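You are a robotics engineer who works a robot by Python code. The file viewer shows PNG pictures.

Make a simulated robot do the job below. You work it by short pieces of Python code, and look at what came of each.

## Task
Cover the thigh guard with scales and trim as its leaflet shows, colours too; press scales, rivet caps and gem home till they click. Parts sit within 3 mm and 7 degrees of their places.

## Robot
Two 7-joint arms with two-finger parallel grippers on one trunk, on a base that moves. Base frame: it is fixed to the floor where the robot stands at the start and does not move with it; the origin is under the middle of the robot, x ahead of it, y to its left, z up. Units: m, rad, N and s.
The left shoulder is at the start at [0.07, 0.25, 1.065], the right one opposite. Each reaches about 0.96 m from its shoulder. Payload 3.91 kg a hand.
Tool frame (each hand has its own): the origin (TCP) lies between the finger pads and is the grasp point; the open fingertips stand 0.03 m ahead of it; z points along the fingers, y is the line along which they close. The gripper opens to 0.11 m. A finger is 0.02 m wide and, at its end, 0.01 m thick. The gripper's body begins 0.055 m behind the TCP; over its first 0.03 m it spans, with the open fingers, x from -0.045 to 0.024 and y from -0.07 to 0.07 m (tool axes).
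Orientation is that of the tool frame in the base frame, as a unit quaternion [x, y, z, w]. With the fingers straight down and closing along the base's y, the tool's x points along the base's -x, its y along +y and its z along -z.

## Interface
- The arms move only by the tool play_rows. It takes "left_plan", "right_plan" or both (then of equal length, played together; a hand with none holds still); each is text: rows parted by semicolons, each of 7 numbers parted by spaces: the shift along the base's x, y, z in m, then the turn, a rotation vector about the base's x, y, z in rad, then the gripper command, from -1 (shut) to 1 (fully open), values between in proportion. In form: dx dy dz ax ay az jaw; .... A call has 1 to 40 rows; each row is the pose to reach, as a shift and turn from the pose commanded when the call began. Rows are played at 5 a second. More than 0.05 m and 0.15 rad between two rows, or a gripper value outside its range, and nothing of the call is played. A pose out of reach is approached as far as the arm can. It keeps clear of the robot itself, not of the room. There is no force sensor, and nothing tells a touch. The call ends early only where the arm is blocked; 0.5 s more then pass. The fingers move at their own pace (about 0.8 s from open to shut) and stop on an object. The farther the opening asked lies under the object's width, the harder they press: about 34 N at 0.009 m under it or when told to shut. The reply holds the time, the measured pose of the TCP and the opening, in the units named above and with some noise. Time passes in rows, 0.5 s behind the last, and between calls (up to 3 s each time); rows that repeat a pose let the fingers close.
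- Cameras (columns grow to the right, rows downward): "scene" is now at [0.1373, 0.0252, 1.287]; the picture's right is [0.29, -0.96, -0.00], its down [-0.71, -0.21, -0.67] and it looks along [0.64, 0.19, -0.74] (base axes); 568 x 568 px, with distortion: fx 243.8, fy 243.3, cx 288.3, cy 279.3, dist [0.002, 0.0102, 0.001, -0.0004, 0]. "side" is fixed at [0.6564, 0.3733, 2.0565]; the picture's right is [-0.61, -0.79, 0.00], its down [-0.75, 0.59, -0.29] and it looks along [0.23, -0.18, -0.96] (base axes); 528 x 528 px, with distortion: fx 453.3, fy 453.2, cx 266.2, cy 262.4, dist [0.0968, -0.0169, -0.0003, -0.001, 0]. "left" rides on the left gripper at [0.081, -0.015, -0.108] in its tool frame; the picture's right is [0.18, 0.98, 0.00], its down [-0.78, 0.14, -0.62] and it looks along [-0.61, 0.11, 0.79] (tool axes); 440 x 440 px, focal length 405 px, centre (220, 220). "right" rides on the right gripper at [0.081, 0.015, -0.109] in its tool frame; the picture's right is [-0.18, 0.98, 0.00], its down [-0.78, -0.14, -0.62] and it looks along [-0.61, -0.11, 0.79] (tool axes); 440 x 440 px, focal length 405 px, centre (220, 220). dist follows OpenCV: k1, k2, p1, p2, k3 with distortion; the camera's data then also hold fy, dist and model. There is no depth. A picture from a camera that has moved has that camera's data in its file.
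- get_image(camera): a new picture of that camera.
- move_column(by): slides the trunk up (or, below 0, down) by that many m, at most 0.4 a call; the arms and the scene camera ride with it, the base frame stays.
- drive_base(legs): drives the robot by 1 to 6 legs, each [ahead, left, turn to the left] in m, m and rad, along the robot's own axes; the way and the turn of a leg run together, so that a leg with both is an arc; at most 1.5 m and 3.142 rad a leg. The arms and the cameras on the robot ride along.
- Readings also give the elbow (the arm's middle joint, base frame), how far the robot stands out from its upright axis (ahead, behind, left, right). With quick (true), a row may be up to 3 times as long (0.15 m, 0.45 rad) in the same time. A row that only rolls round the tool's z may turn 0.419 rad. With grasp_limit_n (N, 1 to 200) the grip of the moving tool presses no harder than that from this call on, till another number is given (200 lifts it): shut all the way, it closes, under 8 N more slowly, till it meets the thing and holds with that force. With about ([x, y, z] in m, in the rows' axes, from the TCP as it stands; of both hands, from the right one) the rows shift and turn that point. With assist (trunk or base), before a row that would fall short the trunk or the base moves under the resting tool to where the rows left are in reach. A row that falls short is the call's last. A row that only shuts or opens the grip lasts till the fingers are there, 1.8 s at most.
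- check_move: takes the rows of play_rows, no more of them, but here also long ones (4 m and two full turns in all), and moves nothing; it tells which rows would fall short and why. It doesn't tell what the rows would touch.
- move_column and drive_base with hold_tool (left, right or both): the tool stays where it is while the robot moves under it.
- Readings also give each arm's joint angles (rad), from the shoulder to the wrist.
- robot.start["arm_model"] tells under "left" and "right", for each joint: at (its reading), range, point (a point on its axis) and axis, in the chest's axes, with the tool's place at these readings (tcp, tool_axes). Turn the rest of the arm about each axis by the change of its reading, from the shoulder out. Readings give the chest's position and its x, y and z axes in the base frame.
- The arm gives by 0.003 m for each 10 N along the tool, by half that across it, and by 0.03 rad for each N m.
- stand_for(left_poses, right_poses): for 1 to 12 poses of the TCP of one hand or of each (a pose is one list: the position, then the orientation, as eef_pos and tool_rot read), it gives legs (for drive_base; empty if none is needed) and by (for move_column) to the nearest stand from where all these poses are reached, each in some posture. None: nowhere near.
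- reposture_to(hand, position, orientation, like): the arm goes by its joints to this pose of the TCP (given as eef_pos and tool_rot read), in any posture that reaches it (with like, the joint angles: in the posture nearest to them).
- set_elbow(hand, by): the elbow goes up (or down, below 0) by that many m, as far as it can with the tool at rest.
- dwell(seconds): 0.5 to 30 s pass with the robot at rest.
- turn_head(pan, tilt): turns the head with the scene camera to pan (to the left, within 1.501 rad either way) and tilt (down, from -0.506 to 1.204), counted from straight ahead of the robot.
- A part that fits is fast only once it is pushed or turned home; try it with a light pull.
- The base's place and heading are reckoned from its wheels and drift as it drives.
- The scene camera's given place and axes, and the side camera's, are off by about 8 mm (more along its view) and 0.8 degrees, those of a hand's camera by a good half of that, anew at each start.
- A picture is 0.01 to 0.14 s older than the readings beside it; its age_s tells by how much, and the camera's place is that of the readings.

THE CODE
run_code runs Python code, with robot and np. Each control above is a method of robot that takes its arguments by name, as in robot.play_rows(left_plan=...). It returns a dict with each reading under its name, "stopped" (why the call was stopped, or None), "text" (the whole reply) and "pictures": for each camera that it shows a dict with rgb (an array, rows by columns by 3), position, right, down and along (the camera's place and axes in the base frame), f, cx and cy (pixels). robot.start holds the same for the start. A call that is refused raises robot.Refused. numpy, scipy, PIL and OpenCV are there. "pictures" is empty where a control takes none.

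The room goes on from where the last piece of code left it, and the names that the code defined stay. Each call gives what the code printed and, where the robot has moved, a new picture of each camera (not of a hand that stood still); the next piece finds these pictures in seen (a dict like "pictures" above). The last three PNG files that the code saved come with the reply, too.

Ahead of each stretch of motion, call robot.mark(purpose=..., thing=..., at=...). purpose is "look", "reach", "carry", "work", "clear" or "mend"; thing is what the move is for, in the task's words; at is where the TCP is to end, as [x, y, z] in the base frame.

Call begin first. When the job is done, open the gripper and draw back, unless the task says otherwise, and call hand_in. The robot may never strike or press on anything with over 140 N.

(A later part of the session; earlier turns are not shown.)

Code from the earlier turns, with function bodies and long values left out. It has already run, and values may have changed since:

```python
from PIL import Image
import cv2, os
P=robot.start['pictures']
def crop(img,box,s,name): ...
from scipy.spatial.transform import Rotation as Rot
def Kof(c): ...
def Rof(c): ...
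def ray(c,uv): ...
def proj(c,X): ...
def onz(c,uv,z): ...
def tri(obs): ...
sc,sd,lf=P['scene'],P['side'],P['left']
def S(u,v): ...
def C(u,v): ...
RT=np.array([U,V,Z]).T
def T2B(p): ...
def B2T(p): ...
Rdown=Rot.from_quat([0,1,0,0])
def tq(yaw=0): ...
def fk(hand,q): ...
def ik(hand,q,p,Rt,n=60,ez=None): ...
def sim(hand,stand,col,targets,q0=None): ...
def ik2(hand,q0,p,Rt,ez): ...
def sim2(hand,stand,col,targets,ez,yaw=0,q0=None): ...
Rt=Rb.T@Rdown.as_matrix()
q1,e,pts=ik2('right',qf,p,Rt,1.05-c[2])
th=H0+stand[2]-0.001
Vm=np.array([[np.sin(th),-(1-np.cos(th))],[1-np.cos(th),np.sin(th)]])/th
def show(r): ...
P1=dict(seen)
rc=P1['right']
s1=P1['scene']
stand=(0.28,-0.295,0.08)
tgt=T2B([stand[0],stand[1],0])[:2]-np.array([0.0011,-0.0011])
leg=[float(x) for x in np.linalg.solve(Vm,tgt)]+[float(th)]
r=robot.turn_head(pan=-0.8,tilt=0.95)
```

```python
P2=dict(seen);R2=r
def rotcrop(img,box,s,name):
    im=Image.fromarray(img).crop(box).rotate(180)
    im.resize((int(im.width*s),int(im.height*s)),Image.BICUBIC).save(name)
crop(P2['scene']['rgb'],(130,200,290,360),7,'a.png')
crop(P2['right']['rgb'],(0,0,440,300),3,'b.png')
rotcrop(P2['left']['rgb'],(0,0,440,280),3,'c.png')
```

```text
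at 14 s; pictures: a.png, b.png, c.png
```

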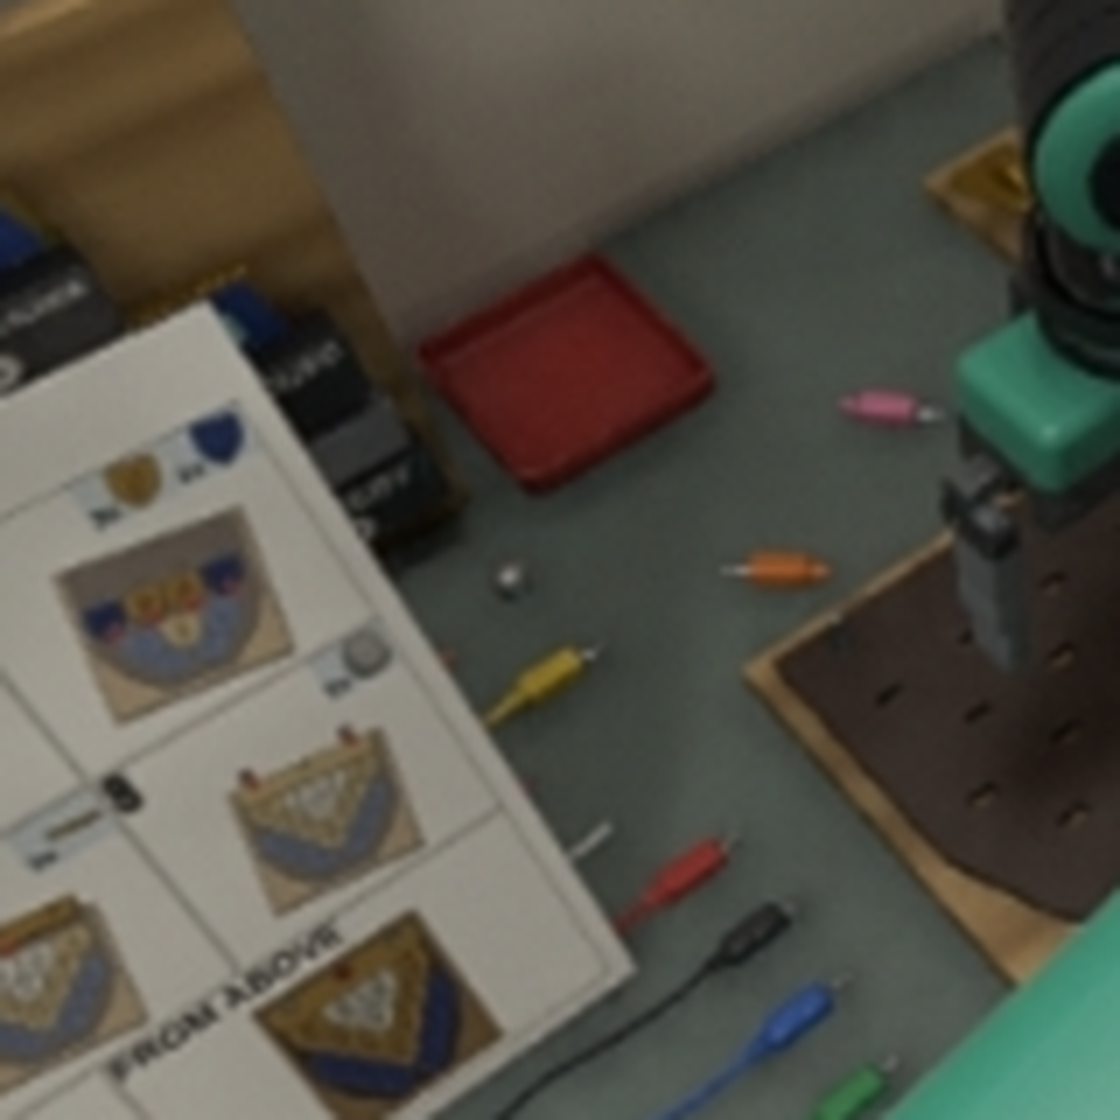

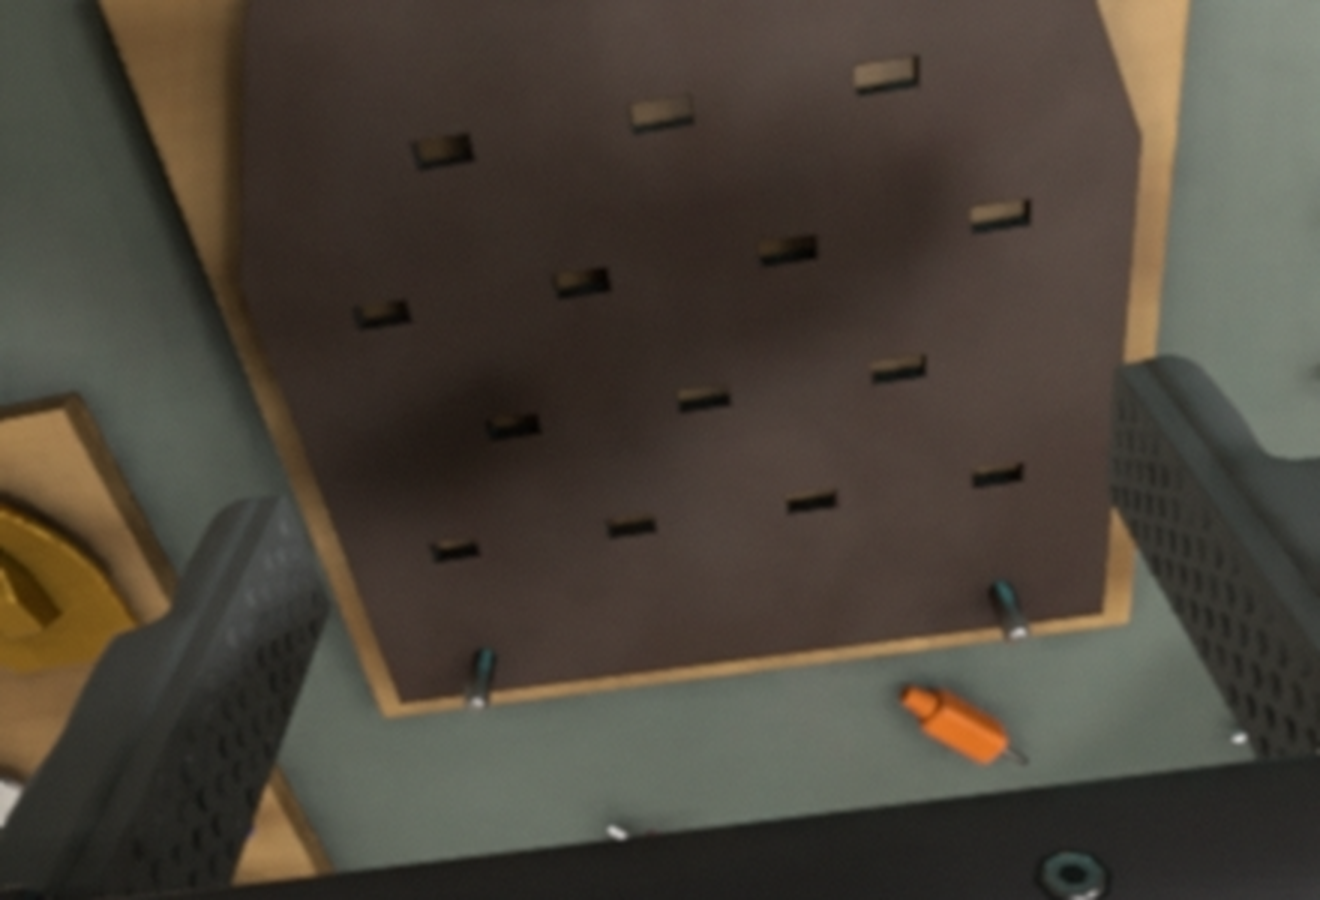

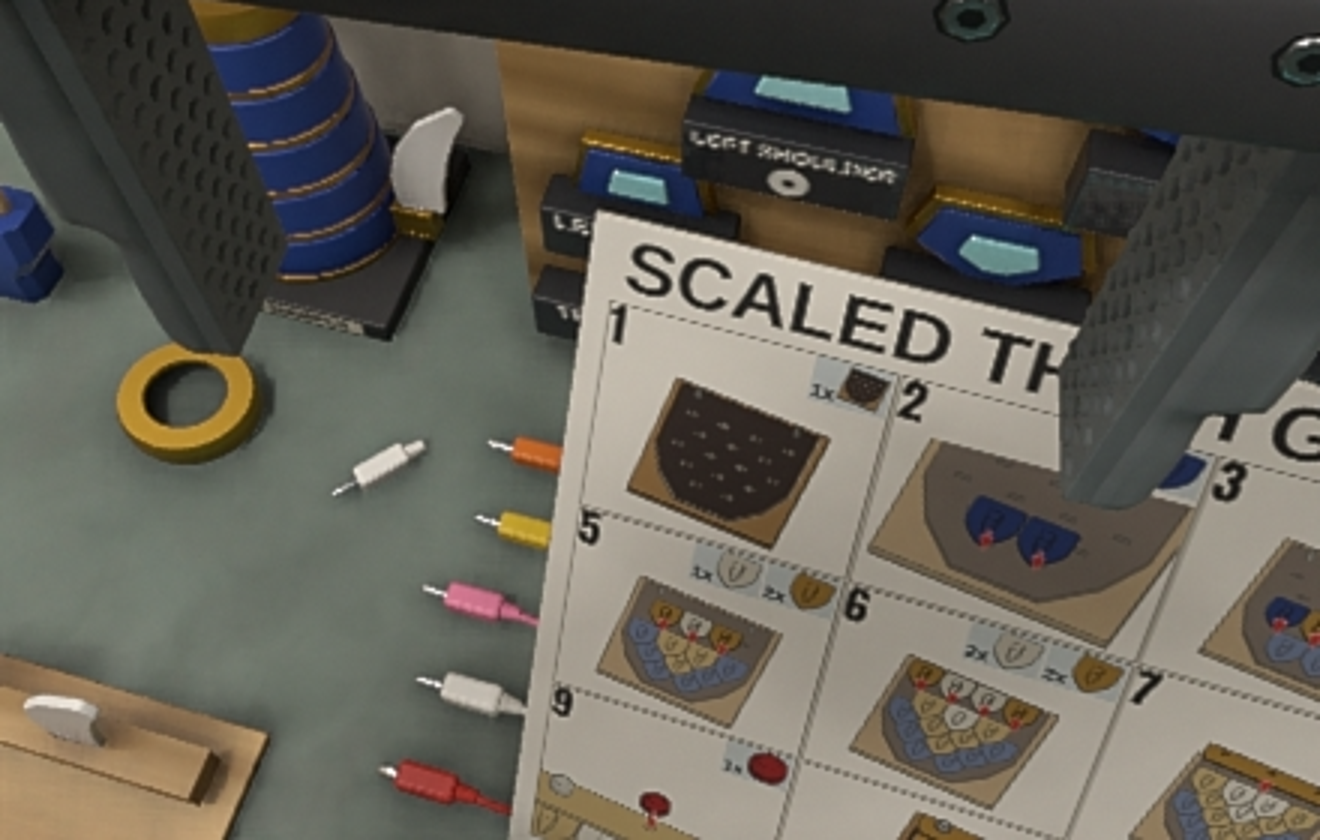

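```python
def enh(img,g=0.75):
    return (255*(img/255.)**g).astype(np.uint8)
crop(enh(P1['scene']['rgb']),(20,200,220,390),6,'a.png')
avg=np.mean([P['side']['rgb'],P1['side']['rgb']],0).astype(np.uint8)
crop(enh(avg),(120,190,380,400),5,'b.png')
crop(enh(avg),(90,370,350,528),5,'c.png')
```

```text
at 14 s; pictures: a.png, b.png, c.png
```

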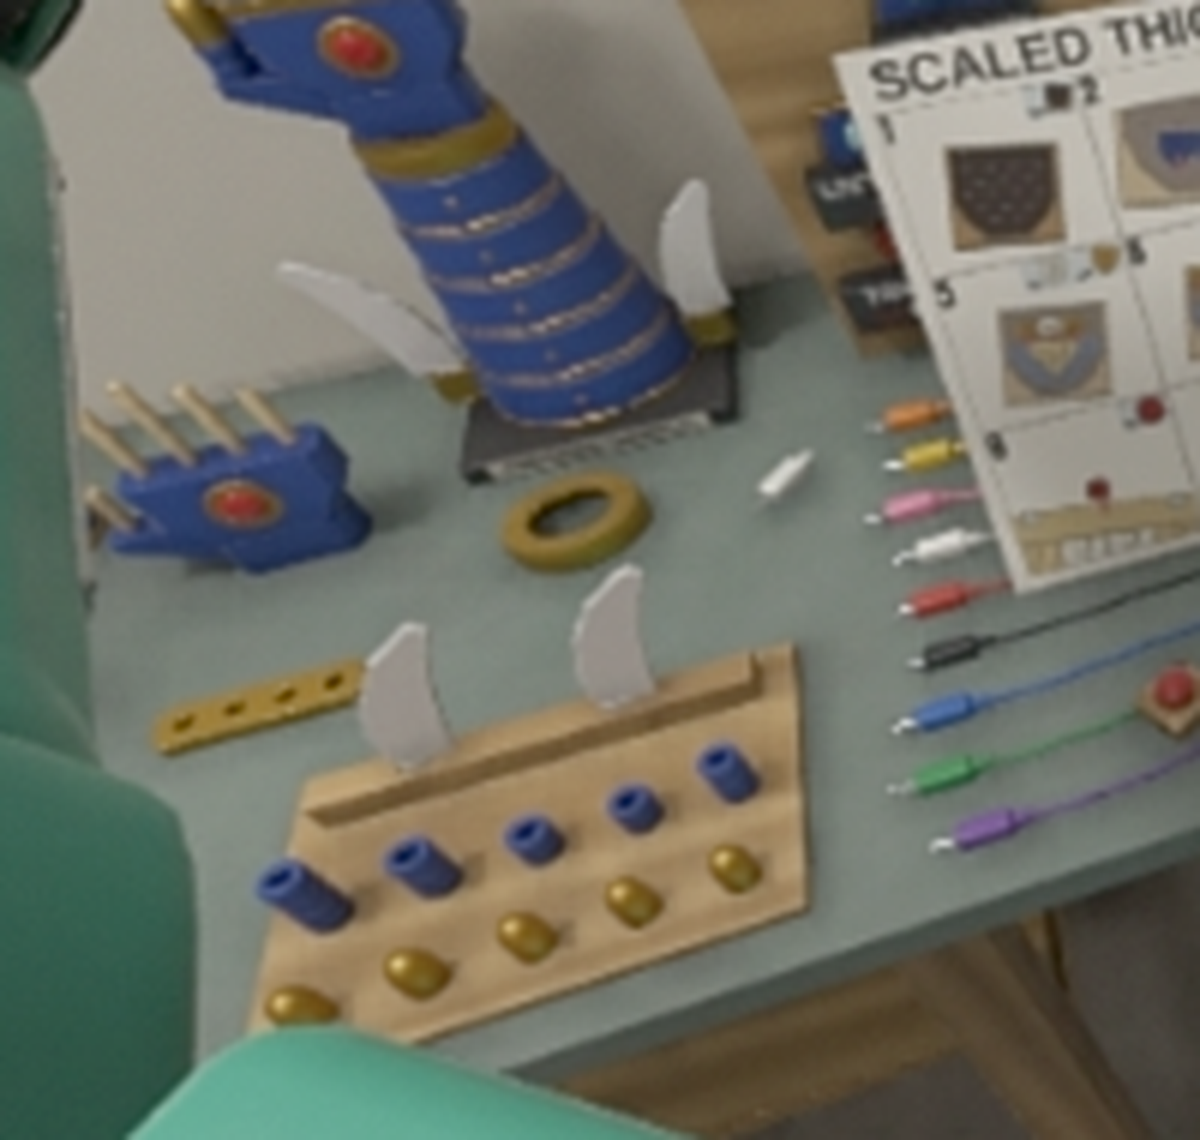

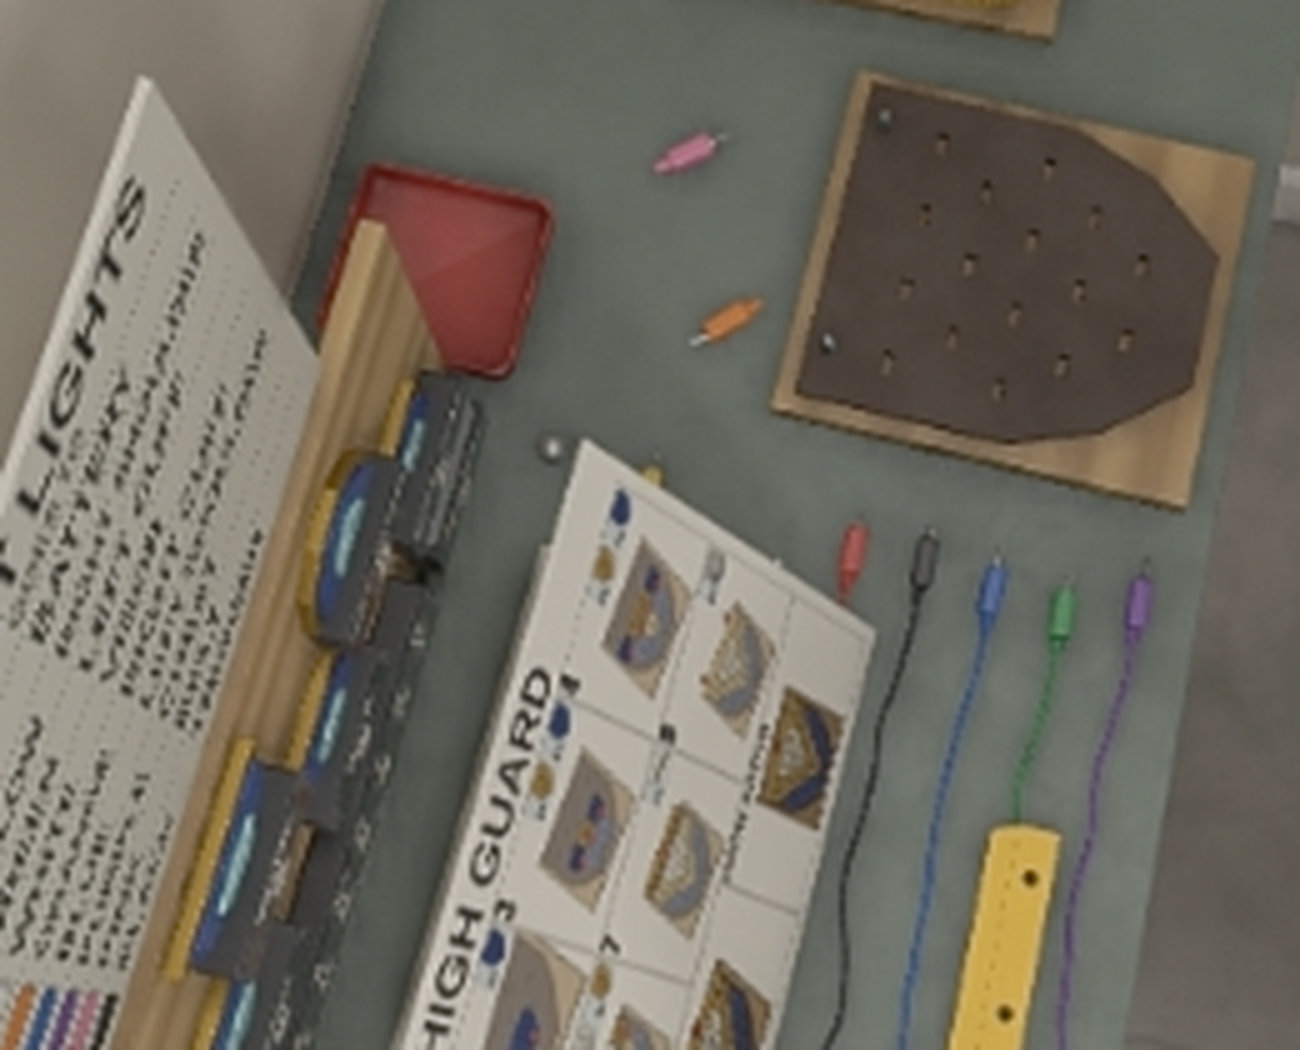

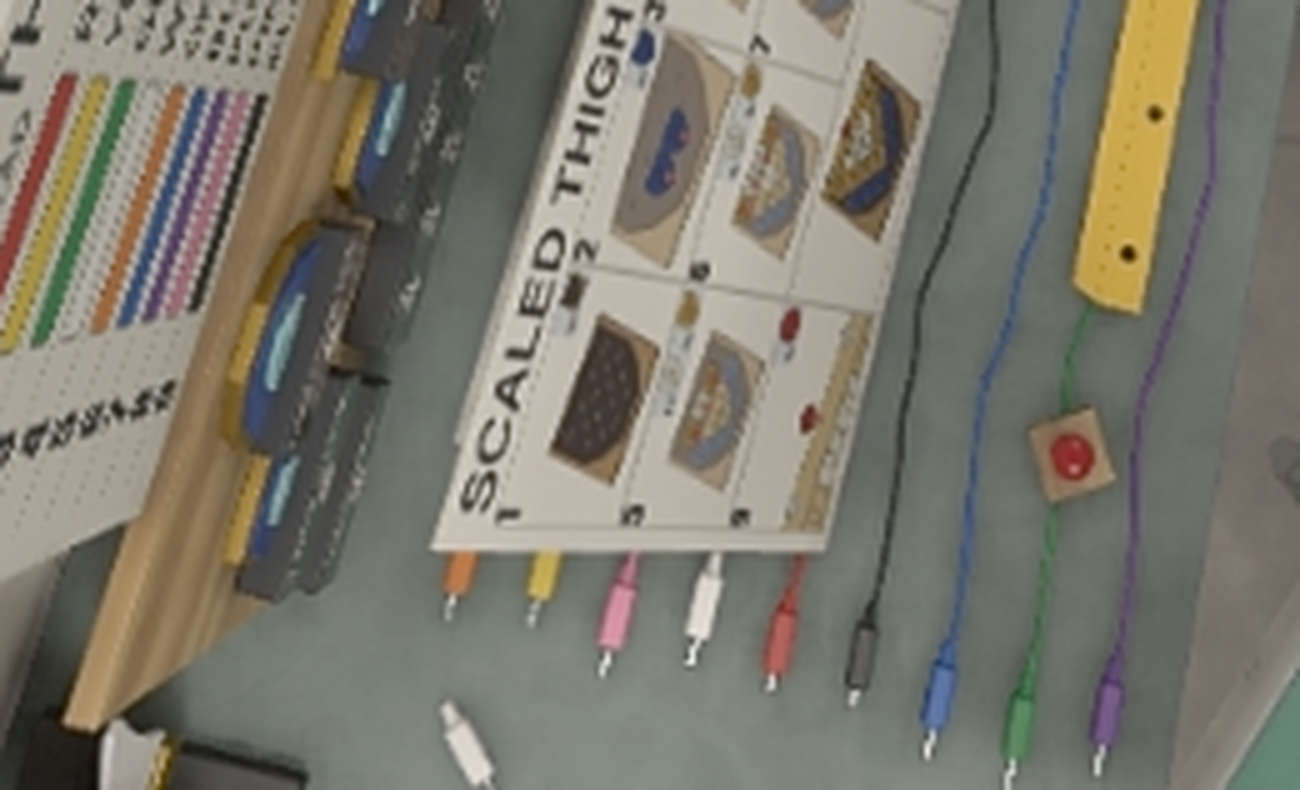

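```python
import time
t0=time.time()
rs=[robot.get_image(camera='right') for i in range(6)]
print(time.time()-t0)
print(rs[0]['text']);print(rs[0].keys())
for x in rs:
    p=x['pictures']['right'];print(x.get('time'),x.get('right_eef_pos'),x.get('right_tool_rot'),p['position'],p['right'],p['along'],p['age_s'])
print(os.listdir('pics')[:10])
```

```text
2.6813175678253174
taken
dict_keys(['stopped', 'text', 'taken', 'pictures'])
None None None [ 0.813  -0.0724  1.0785] [-0.4733  0.8809  0.0024] [ 0.5406  0.2925 -0.7888] 0.045
None None None [ 0.813  -0.0724  1.0785] [-0.4733  0.8809  0.0024] [ 0.5406  0.2925 -0.7888] 0.045
None None None [ 0.813  -0.0724  1.0785] [-0.4733  0.8809  0.0024] [ 0.5406  0.2925 -0.7888] 0.045
None None None [ 0.813  -0.0724  1.0785] [-0.4733  0.8809  0.0024] [ 0.5406  0.2925 -0.7888] 0.045
None None None [ 0.813  -0.0724  1.0785] [-0.4733  0.8809  0.0024] [ 0.5406  0.2925 -0.7888] 0.045
None None None [ 0.813  -0.0724  1.0785] [-0.4733  0.8809  0.0024] [ 0.5406  0.2925 -0.7888] 0.045
['001_scene.png', '007_left.json', '014_right.json', '001_right.png', '015_right.json', '016_right.json', '004_right.png', '011_side.png', '012_right.png', '011_right.json']
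at 14 s; pictures: none, as the robot has not moved
```

```python
ims=np.array([x['pictures']['right']['rgb'] for x in rs],float)
print(ims.std(0).mean(), np.abs(ims[0]-P2['right']['rgb']).mean())
def cam_in_tool(c,r,h='right'):
    Rt=Rot.from_quat(r[h+'_tool_rot']).as_matrix()
    return Rt.T@(np.array(c['position'])-np.array(r[h+'_eef_pos'])), Rot.from_matrix(Rt.T@Rof(c).T).as_rotvec()
print(cam_in_tool(P2['right'],R2),cam_in_tool(P['right'],robot.start))
print(cam_in_tool(P2['left'],R2,'left'),cam_in_tool(P['left'],robot.start,'left'))
print(P2['right']['position'],R2['right_eef_pos'],R2['right_tool_rot'])
print(open('pics/016_right.json').read())
print(open('now.json').read()[:1500])
```

```text
4.389559800747683 4.159560950413223
(array([ 0.0806,  0.0157, -0.1087]), array([-0.4798, -0.5774,  1.6785])) (array([ 0.0812,  0.0136, -0.1099]), array([-0.4859, -0.5769,  1.6794]))
(array([ 0.0803, -0.0153, -0.109 ]), array([-0.5486, -0.462 ,  1.3365])) (array([ 0.0811, -0.0141, -0.1098]), array([-0.551 , -0.46  ,  1.3358]))
[ 0.813  -0.0724  1.0785] [0.8857, -0.034, 0.9698] [-0.33, 0.944, 0.002, 0.0]
{"position": [0.813, -0.0724, 1.0785], "right": [-0.4733, 0.8809, 0.0024], "down": [0.6955, 0.372, 0.6147], "along": [0.5406, 0.2925, -0.7888], "f": 405.3, "cx": 220.0, "cy": 220.0, "age_s": 0.045}
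{"scene": "pics/011_scene", "right": "pics/011_right", "left": "pics/011_left", "side": "pics/011_side"}
at 14 s; pictures: none, as the robot has not moved
```

```python
CT={'right':[], 'left':[]}
def addct(c,r,h):
    Rt=Rot.from_quat(r[h+'_tool_rot']).as_matrix()
    CT[h].append((Rt.T@(np.array(c['position'])-np.array(r[h+'_eef_pos'])),Rt.T@Rof(c).T))
for h in CT: addct(P2[h],R2,h);addct(P[h],robot.start,h)
def camtool(h):
    return np.mean([a for a,b in CT[h]],0),Rot.from_matrix([b for a,b in CT[h]]).mean().as_matrix()
RD=Rdown.as_matrix()
def toolpose(c,h='right'):
    t,Rc=camtool(h);Rt=Rof(c).T@Rc.T
    p=np.array(c['position'])-Rt@t
    return B2T(p),Rot.from_matrix(RT.T@Rt@RD.T).as_rotvec()
VIEWS={}
def snap(name,n=4,h='right',r=None):
    ps=[robot.get_image(camera=h)['pictures'][h] for i in range(n)]
    c=dict(ps[-1]);c['rgbf']=np.mean([p['rgb'] for p in ps],0);c['rgb']=c['rgbf'].round().astype(np.uint8);c['hand']=h
    r=r or LAST
    if r is not None: addct(c,r,h);c['w']=r[h+'_grip_width']
    VIEWS[name]=c
    p,rv=toolpose(c,h);print(name,'tool',p,'rot',rv,'cmd-meas',(CMD[h][0]-p)*1000 if h in CMD else '', (CMD[h][1]-rv) if h in CMD else '')
    return c
LAST=R2;CMD={}
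c=snap('g0',6)
CMD['right']=list(toolpose(c))+[1.0]
def jaw(w): return float(np.clip(2*w/0.11-1,-1,1))
def mkrows(h,wps,vmax=0.04,wmax=0.12):
    # wps: (pos, rotvec, jaw, nrows or None); table frame
    p0,r0,j0=CMD[h];rows=[];pp,rp,jp=np.array(p0),Rot.from_rotvec(r0),j0
    for wp in wps:
        p,rv,j=np.array(wp[0],float),Rot.from_rotvec(wp[1]),wp[2]
        d=(rv*rp.inv()).as_rotvec()
        n=max(1,int(np.ceil(np.linalg.norm(p-pp)/vmax-1e-6)),int(np.ceil(np.linalg.norm(d)/wmax-1e-6)))
        if len(wp)>3 and wp[3]: n=max(n,wp[3])
        for k in range(1,n+1):
            s=k/n;rows.append((pp+s*(p-pp),Rot.from_rotvec(s*d)*rp,jp+s*(j-jp)))
        pp,rp,jp=p,rv,j
    return rows
def plan(h,rows):
    p0,r0,_=CMD[h];R0=Rot.from_rotvec(r0)
    return '; '.join(' '.join('%.5f'%x for x in list(RT@(p-p0))+list(RT@(R*R0.inv()).as_rotvec())+[j]) for p,R,j in rows)
def play(h,rows,quiet=False,**kw):
    global LAST
    r=robot.play_rows(**{h+'_plan':plan(h,rows)},**kw);LAST=r
    p,R,j=rows[-1];CMD[h]=[np.array(p),R.as_rotvec(),j]
    print('t',r['time'],'stopped',r['stopped'],'T',B2T(r[h+'_eef_pos']),'w',r[h+'_grip_width'],'elbow',np.round(B2T(r[h+'_elbow']),3),'q',np.round(r[h+'_joint angles'],2),'chest z',r['chest position'][2])
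    if r['stopped']: print(r['text'])
    return r
def go(h,wps,vmax=0.04,wmax=0.12,**kw): return play(h,mkrows(h,wps,vmax,wmax),**kw)
O=np.zeros(3)
robot.mark(purpose='reach',thing='blue scale',at=list(T2B([0.81,-0.764,0.85])))
r=go('right',[((0.72,-0.70,0.96),O,jaw(0.07))])
c=snap('t0',6)
crop(c['rgb'],(0,0,440,300),3,'a.png')
print(r['text'])
```

```text
g0 tool [ 0.665  -0.5855  0.9694] rot [ 0.0024 -0.0001 -0.0115] cmd-meas  
t 15.4 stopped None T [ 0.7166 -0.7019  0.9596] w 0.0703 elbow [ 0.418 -0.922  1.159] q [ 0.02  1.36 -0.18  2.18  1.31 -1.57  0.7 ] chest z 1.2454
t0 tool [ 0.7154 -0.7007  0.959 ] rot [-0.0024  0.0037 -0.0056] cmd-meas [4.632  0.7362 0.9573] [ 0.0024 -0.0037  0.0056]
time: 15.4
left_eef_pos: [0.5788, 0.4552, 1.274]
left_tool_rot: [-0.367, 0.93, 0.0, -0.001]
left_grip_width: 0.1098
left_joint angles: [1.761, 0.894, -1.169, 1.99, 1.932, -2.011, 1.203]
left_elbow: [0.2692, 0.5795, 1.3026]
right_eef_pos: [0.9989, -0.0911, 0.9596]
right_tool_rot: [-0.332, 0.943, -0.002, -0.002]
right_grip_width: 0.0703
right_joint angles: [0.019, 1.358, -0.175, 2.183, 1.307, -1.571, 0.705]
right_elbow: [0.9065, -0.4509, 1.159]
right joints allow a turn about the tool's z of: [2.443, -3.665]
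trunk travel left (down, up): [-0.679, 0.261]
robot x, y, heading: [0.4049, -0.0465, 0.754]
stands out: [0.521, 0.29, 0.63, 0.722]
chest position: [0.4082, -0.044, 1.2454]
chest axes: [[0.731, 0.6824, -0.0029], [-0.6824, 0.731, 0.0005], [0.0024, 0.0016, 1.0]]
head pan, tilt: [-0.798, 0.951]
at 15 s; pictures: scene, right, side, a.png
```

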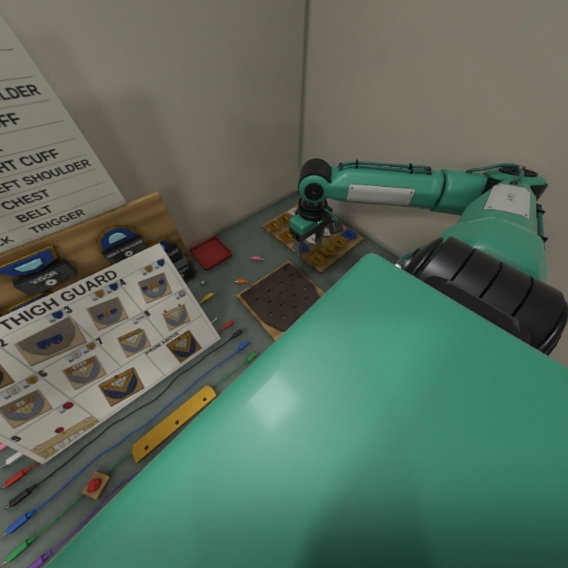

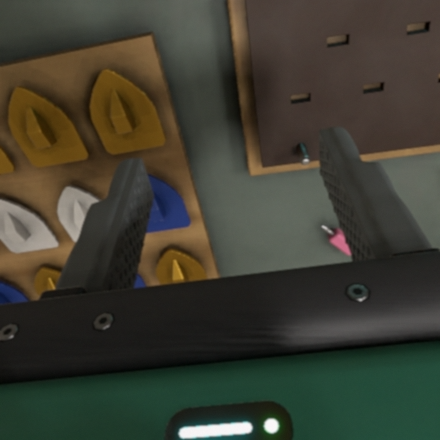

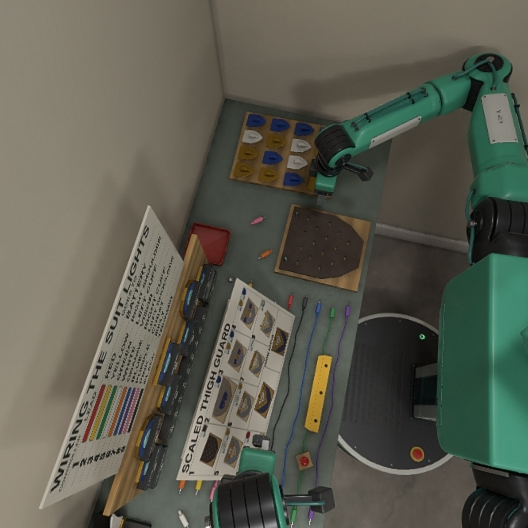

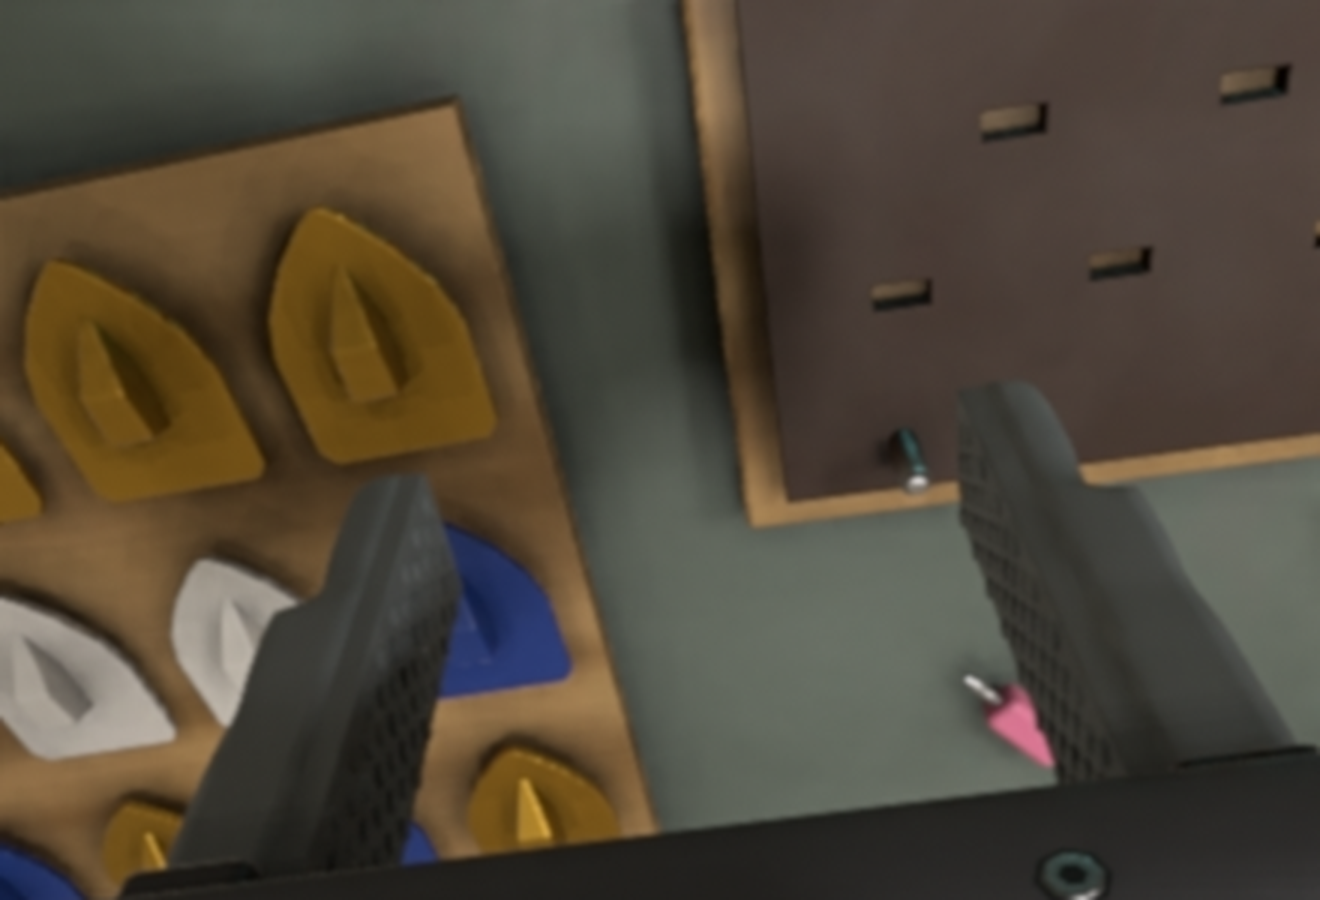

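```python
robot.mark(purpose='mend',thing='elbow clearance from the wall',at=list(T2B(CMD['right'][0])))
r=robot.drive_base(legs=[[0.008,0.045,0.0]],hold_tool='right');show(r);print(r['text']);LAST=r
c=snap('t1',6)
crop(c['rgb'],(0,0,440,300),3,'a.png')
```

```text
t 18.7 stopped None
left T [0.7417 0.0308 1.2752] rot [-0.0012  0.0026  0.0695] w 0.1098 elbow [0.5799 0.3267 1.302 ] q [ 1.76  0.9  -1.17  1.99  1.93 -2.01  1.2 ]
right T [ 0.7177 -0.7011  0.9579] rot [-0.0012  0.0026  0.0037] w 0.0703 elbow [ 0.3933 -0.8848  1.1757] q [-0.41  1.39  0.24  2.13  1.34 -1.52  0.57]
time: 18.7
left_eef_pos: [0.5553, 0.4926, 1.2752]
left_tool_rot: [-0.368, 0.93, -0.001, -0.001]
left_grip_width: 0.1098
left_joint angles: [1.759, 0.895, -1.169, 1.991, 1.929, -2.009, 1.201]
left_elbow: [0.2429, 0.6197, 1.302]
right_eef_pos: [0.9993, -0.0897, 0.9579]
right_tool_rot: [-0.337, 0.941, -0.001, -0.001]
right_grip_width: 0.0703
right_joint angles: [-0.408, 1.391, 0.241, 2.129, 1.335, -1.515, 0.572]
right_elbow: [0.864, -0.4371, 1.1757]
trunk travel left (down, up): [-0.681, 0.259]
robot x, y, heading: [0.3778, -0.0084, 0.75]
stands out: [0.521, 0.29, 0.63, 0.724]
chest position: [0.3839, -0.0071, 1.2452]
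chest axes: [[0.7308, 0.6826, -0.0028], [-0.6826, 0.7308, 0.0009], [0.0026, 0.0012, 1.0]]
head pan, tilt: [-0.798, 0.951]
t1 tool [ 0.7167 -0.7019  0.9585] rot [-0.0029  0.0034  0.0057] cmd-meas [3.3038 1.9152 1.4886] [ 0.0029 -0.0034 -0.0057]
at 19 s; pictures: scene, left, side, a.png
```

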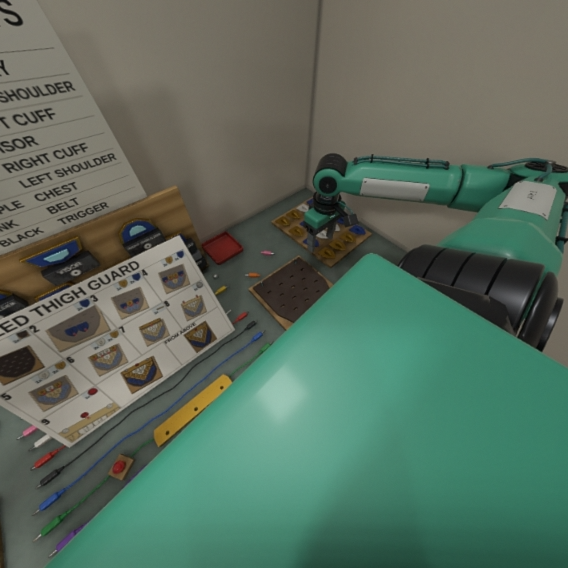

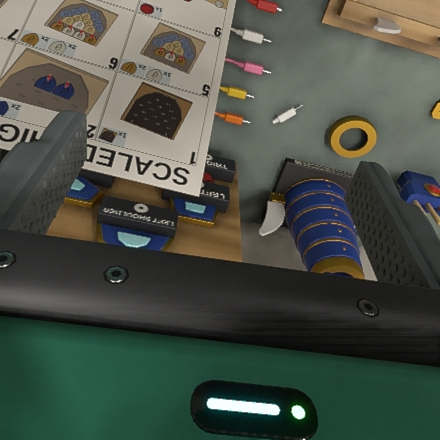

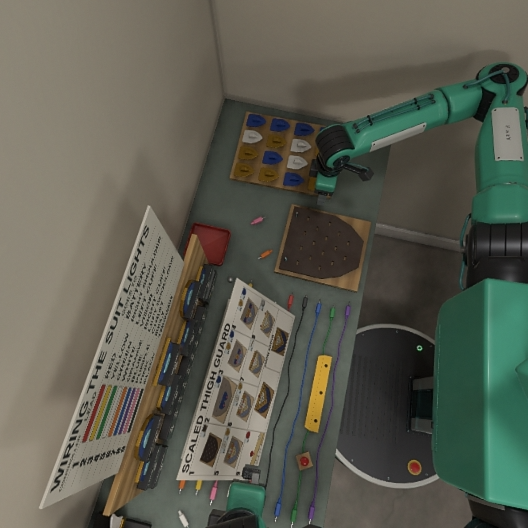

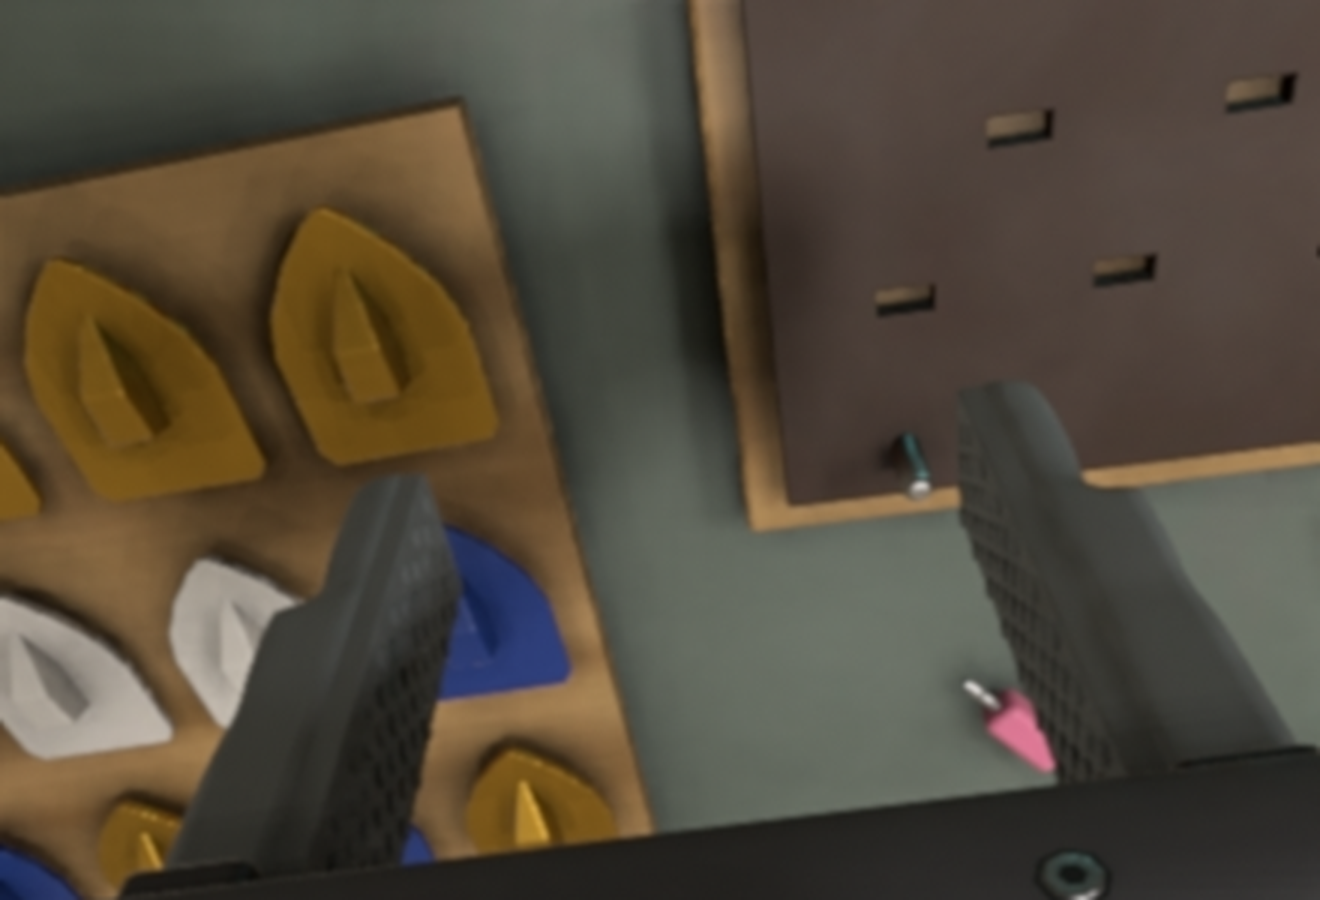

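```python
CMD['right']=list(toolpose(VIEWS['t1']))+[jaw(0.07)]
from PIL import ImageDraw
def zoom(img,cx,cy,half,s,pts=(),g=0.7,ticks=5):
    x0,y0=int(round(cx))-half,int(round(cy))-half
    im=np.clip(np.array(img,float),0,255)
    M=np.array([[s,0,(-x0+0.5)*s-0.5],[0,s,(-y0+0.5)*s-0.5]],float)
    o=cv2.warpAffine(im.astype(np.float32),M,(2*half*s,2*half*s),flags=cv2.INTER_CUBIC)
    o=np.clip(o,0,255);mx=np.percentile(o,99.8);o=np.clip(o/mx,0,1)**g*255
    I=Image.fromarray(o.astype(np.uint8));d=ImageDraw.Draw(I)
    for k in range(2*half):
        if (x0+k)%ticks==0: d.line([((k+.5)*s,0),((k+.5)*s,6)],fill='yellow');(x0+k)%(2*ticks)==0 and d.text(((k+.5)*s-8,7),str(x0+k),fill='yellow')
        if (y0+k)%ticks==0: d.line([(0,(k+.5)*s),(6,(k+.5)*s)],fill='yellow');(y0+k)%(2*ticks)==0 and d.text((7,(k+.5)*s-5),str(y0+k),fill='yellow')
    for p in pts:
        x,y=(p[0]-x0+.5)*s,(p[1]-y0+.5)*s;d.line([(x-4,y),(x+4,y)],fill='red');d.line([(x,y-4),(x,y+4)],fill='red')
    return I
def sheet(ims,ncol,name):
    w=max(i.width for i in ims);h=max(i.height for i in ims);nr=-(-len(ims)//ncol)
    S_=Image.new('RGB',(w*ncol,h*nr))
    for k,i in enumerate(ims):S_.paste(i,((k%ncol)*w,(k//ncol)*h))
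    S_.save(name)
tC,RC=camtool('right');print(tC,RC)
def ptool(X,t=tC,R=RC):
    Xc=(np.atleast_2d(X)-t)@R
    return 405.3*Xc[:,:2]/Xc[:,2:]+219.5
ims=[]
for n in ('g0','t1'):
    w=VIEWS[n]['w']
    for sg in (-1,1):
        uv=ptool([[0.01,sg*w/2,0.03],[-0.01,sg*w/2,0.03],[0.01,sg*(w/2+0.01),0.03],[0.01,sg*w/2,0.0],[-0.01,sg*w/2,0.0]]);print(n,uv)
        m=uv[:2].mean(0);ims.append(zoom(VIEWS[n]['rgbf'],m[0],m[1]+5,40,8,uv))
sheet(ims,2,'a.png')
```

```text
[ 0.0815  0.0151 -0.1091] [[-0.1777 -0.7759 -0.6054]
 [ 0.9841 -0.1398 -0.1096]
 [ 0.0004 -0.6152  0.7884]]
g0 [[ 77.7572 168.405 ]
 [ 96.0311 208.3977]
 [ 54.0539 172.2557]
 [ 53.2462 214.1978]
 [ 76.41   256.8161]]
g0 [[361.3022 122.3416]
 [359.5802 168.8038]
 [389.4019 117.7766]
 [388.1101 163.8295]
 [383.7222 214.6452]]
t1 [[125.6574 160.6233]
 [140.7635 201.6774]
 [101.3025 164.5799]
 [109.1561 205.7881]
 [128.0541 249.7292]]
t1 [[306.8706 131.1843]
 [309.2185 176.3698]
 [334.1639 126.7503]
 [323.0912 173.6093]
 [324.4272 222.782 ]]
at 19 s; pictures: a.png
```

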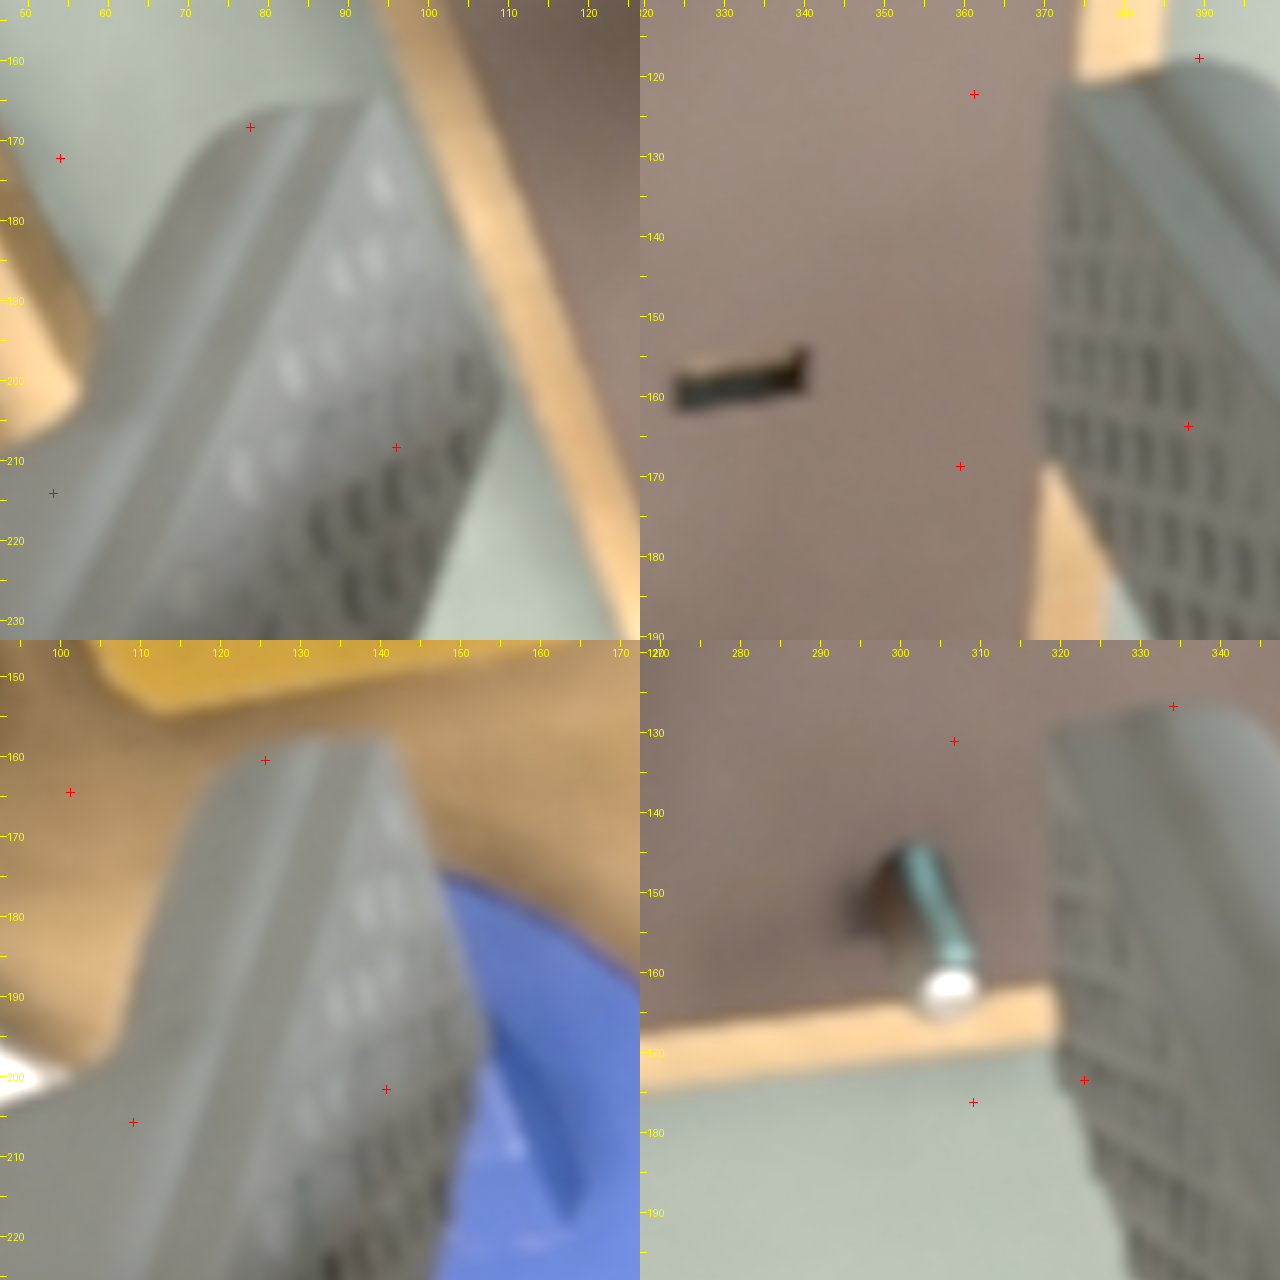

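```python
F=405.3
CAL={'right':np.zeros(6),'left':np.zeros(6)}   # rotvec, shift in camera axes
def camT(c,cal=None):
    cal=CAL[c.get('hand','right')] if cal is None else cal
    if '_R' not in c: c['_R']=RT.T@Rof(c).T; c['_o']=B2T(c['position'])
    Rn,o=c['_R'],c['_o']
    o=o+Rn@cal[3:6];R=Rn@Rot.from_rotvec(cal[:3]).as_matrix()
    if 'fix' in c: # rigid odometry correction (du,dv,dyaw about pivot)
        du,dv,dy=c['fix'];Rz=Rot.from_euler('z',dy).as_matrix();pv=np.array([0.7,-0.65,0])
        o=Rz@(o-pv)+pv+[du,dv,0];R=Rz@R
    return o,R
def pj(c,X,cal=None):
    o,R=camT(c,cal);Xc=(np.atleast_2d(X)-o)@R
    return F*Xc[:,:2]/Xc[:,2:]+219.5
def bp(c,uv,z,cal=None):
    o,R=camT(c,cal);uv=np.atleast_2d(np.array(uv,float))
    d=np.c_[(uv-219.5)/F,np.ones(len(uv))]@R.T
    return np.squeeze(o+d*((z-o[2])/d[:,2])[:,None])
def trih(obs):
    A=np.zeros((3,3));b=np.zeros(3)
    for c,uv in obs:
        o,R=camT(c);r=R@np.r_[(np.array(uv)-219.5)/F,1];r/=np.linalg.norm(r)
        M=np.eye(3)-np.outer(r,r);A+=M;b+=M@o
    X=np.linalg.solve(A,b)
    return X,[np.round(pj(c,X)[0]-uv,1) for c,uv in obs]
g0,t0_,t1=VIEWS['g0'],VIEWS['t0'],VIEWS['t1']
print(trih([(g0,(151.5,183)),(t0_,(300.3,97.5))]))
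print(trih([(g0,(210.3,175)),(t0_,(373,87))]))
print(trih([(g0,(171,141.3)),(t0_,(337.7,39.7))]))
print(trih([(g0,(234.5,132.7)),(t0_,(418,27.5))]))
print('post top',trih([(g0,(159,233.5)),(t0_,(305,160.5))]))
print('board corner',trih([(g0,(128.5,238.5)),(t0_,(249.5,175))]))
print('leather corner',trih([(g0,(133,233.5)),(t0_,(262,166.5))]))
print('tray corner',trih([(g0,(25.5,131)),(t0_,(152,32.5))]))
ims=[zoom(g0['rgbf'],*p,16,12) for p in [(148,50),(220,38),(295,24),(127,104)]]+[zoom(t0_['rgbf'],*p,16,12) for p in [(300,97),(373,87),(338,40),(418,27)]]
sheet(ims,4,'a.png')
```

```text
(array([ 0.7394, -0.6525,  0.8168]), [array([-0.4, -0.6]), array([0.4, 0.7])])
(array([ 0.7413, -0.607 ,  0.816 ]), [array([-0.4, -0.7]), array([0.4, 0.9])])
(array([ 0.7086, -0.6287,  0.8163]), [array([-0.3, -0.5]), array([0.3, 0.7])])
(array([ 0.7105, -0.5833,  0.8163]), [array([-0.4, -0.7]), array([0.4, 0.9])])
post top (array([ 0.7748, -0.6545,  0.835 ]), [array([-0.2, -0.4]), array([0.3, 0.5])])
board corner (array([ 0.7972, -0.6925,  0.8064]), [array([-0.4, -0.7]), array([0.4, 0.9])])
leather corner (array([ 0.7854, -0.6826,  0.8161]), [array([-0.2, -0.4]), array([0.2, 0.5])])
tray corner (array([ 0.6888, -0.7384,  0.7966]), [array([-0.4, -0.4]), array([0.4, 0.6])])
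at 19 s; pictures: a.png
```

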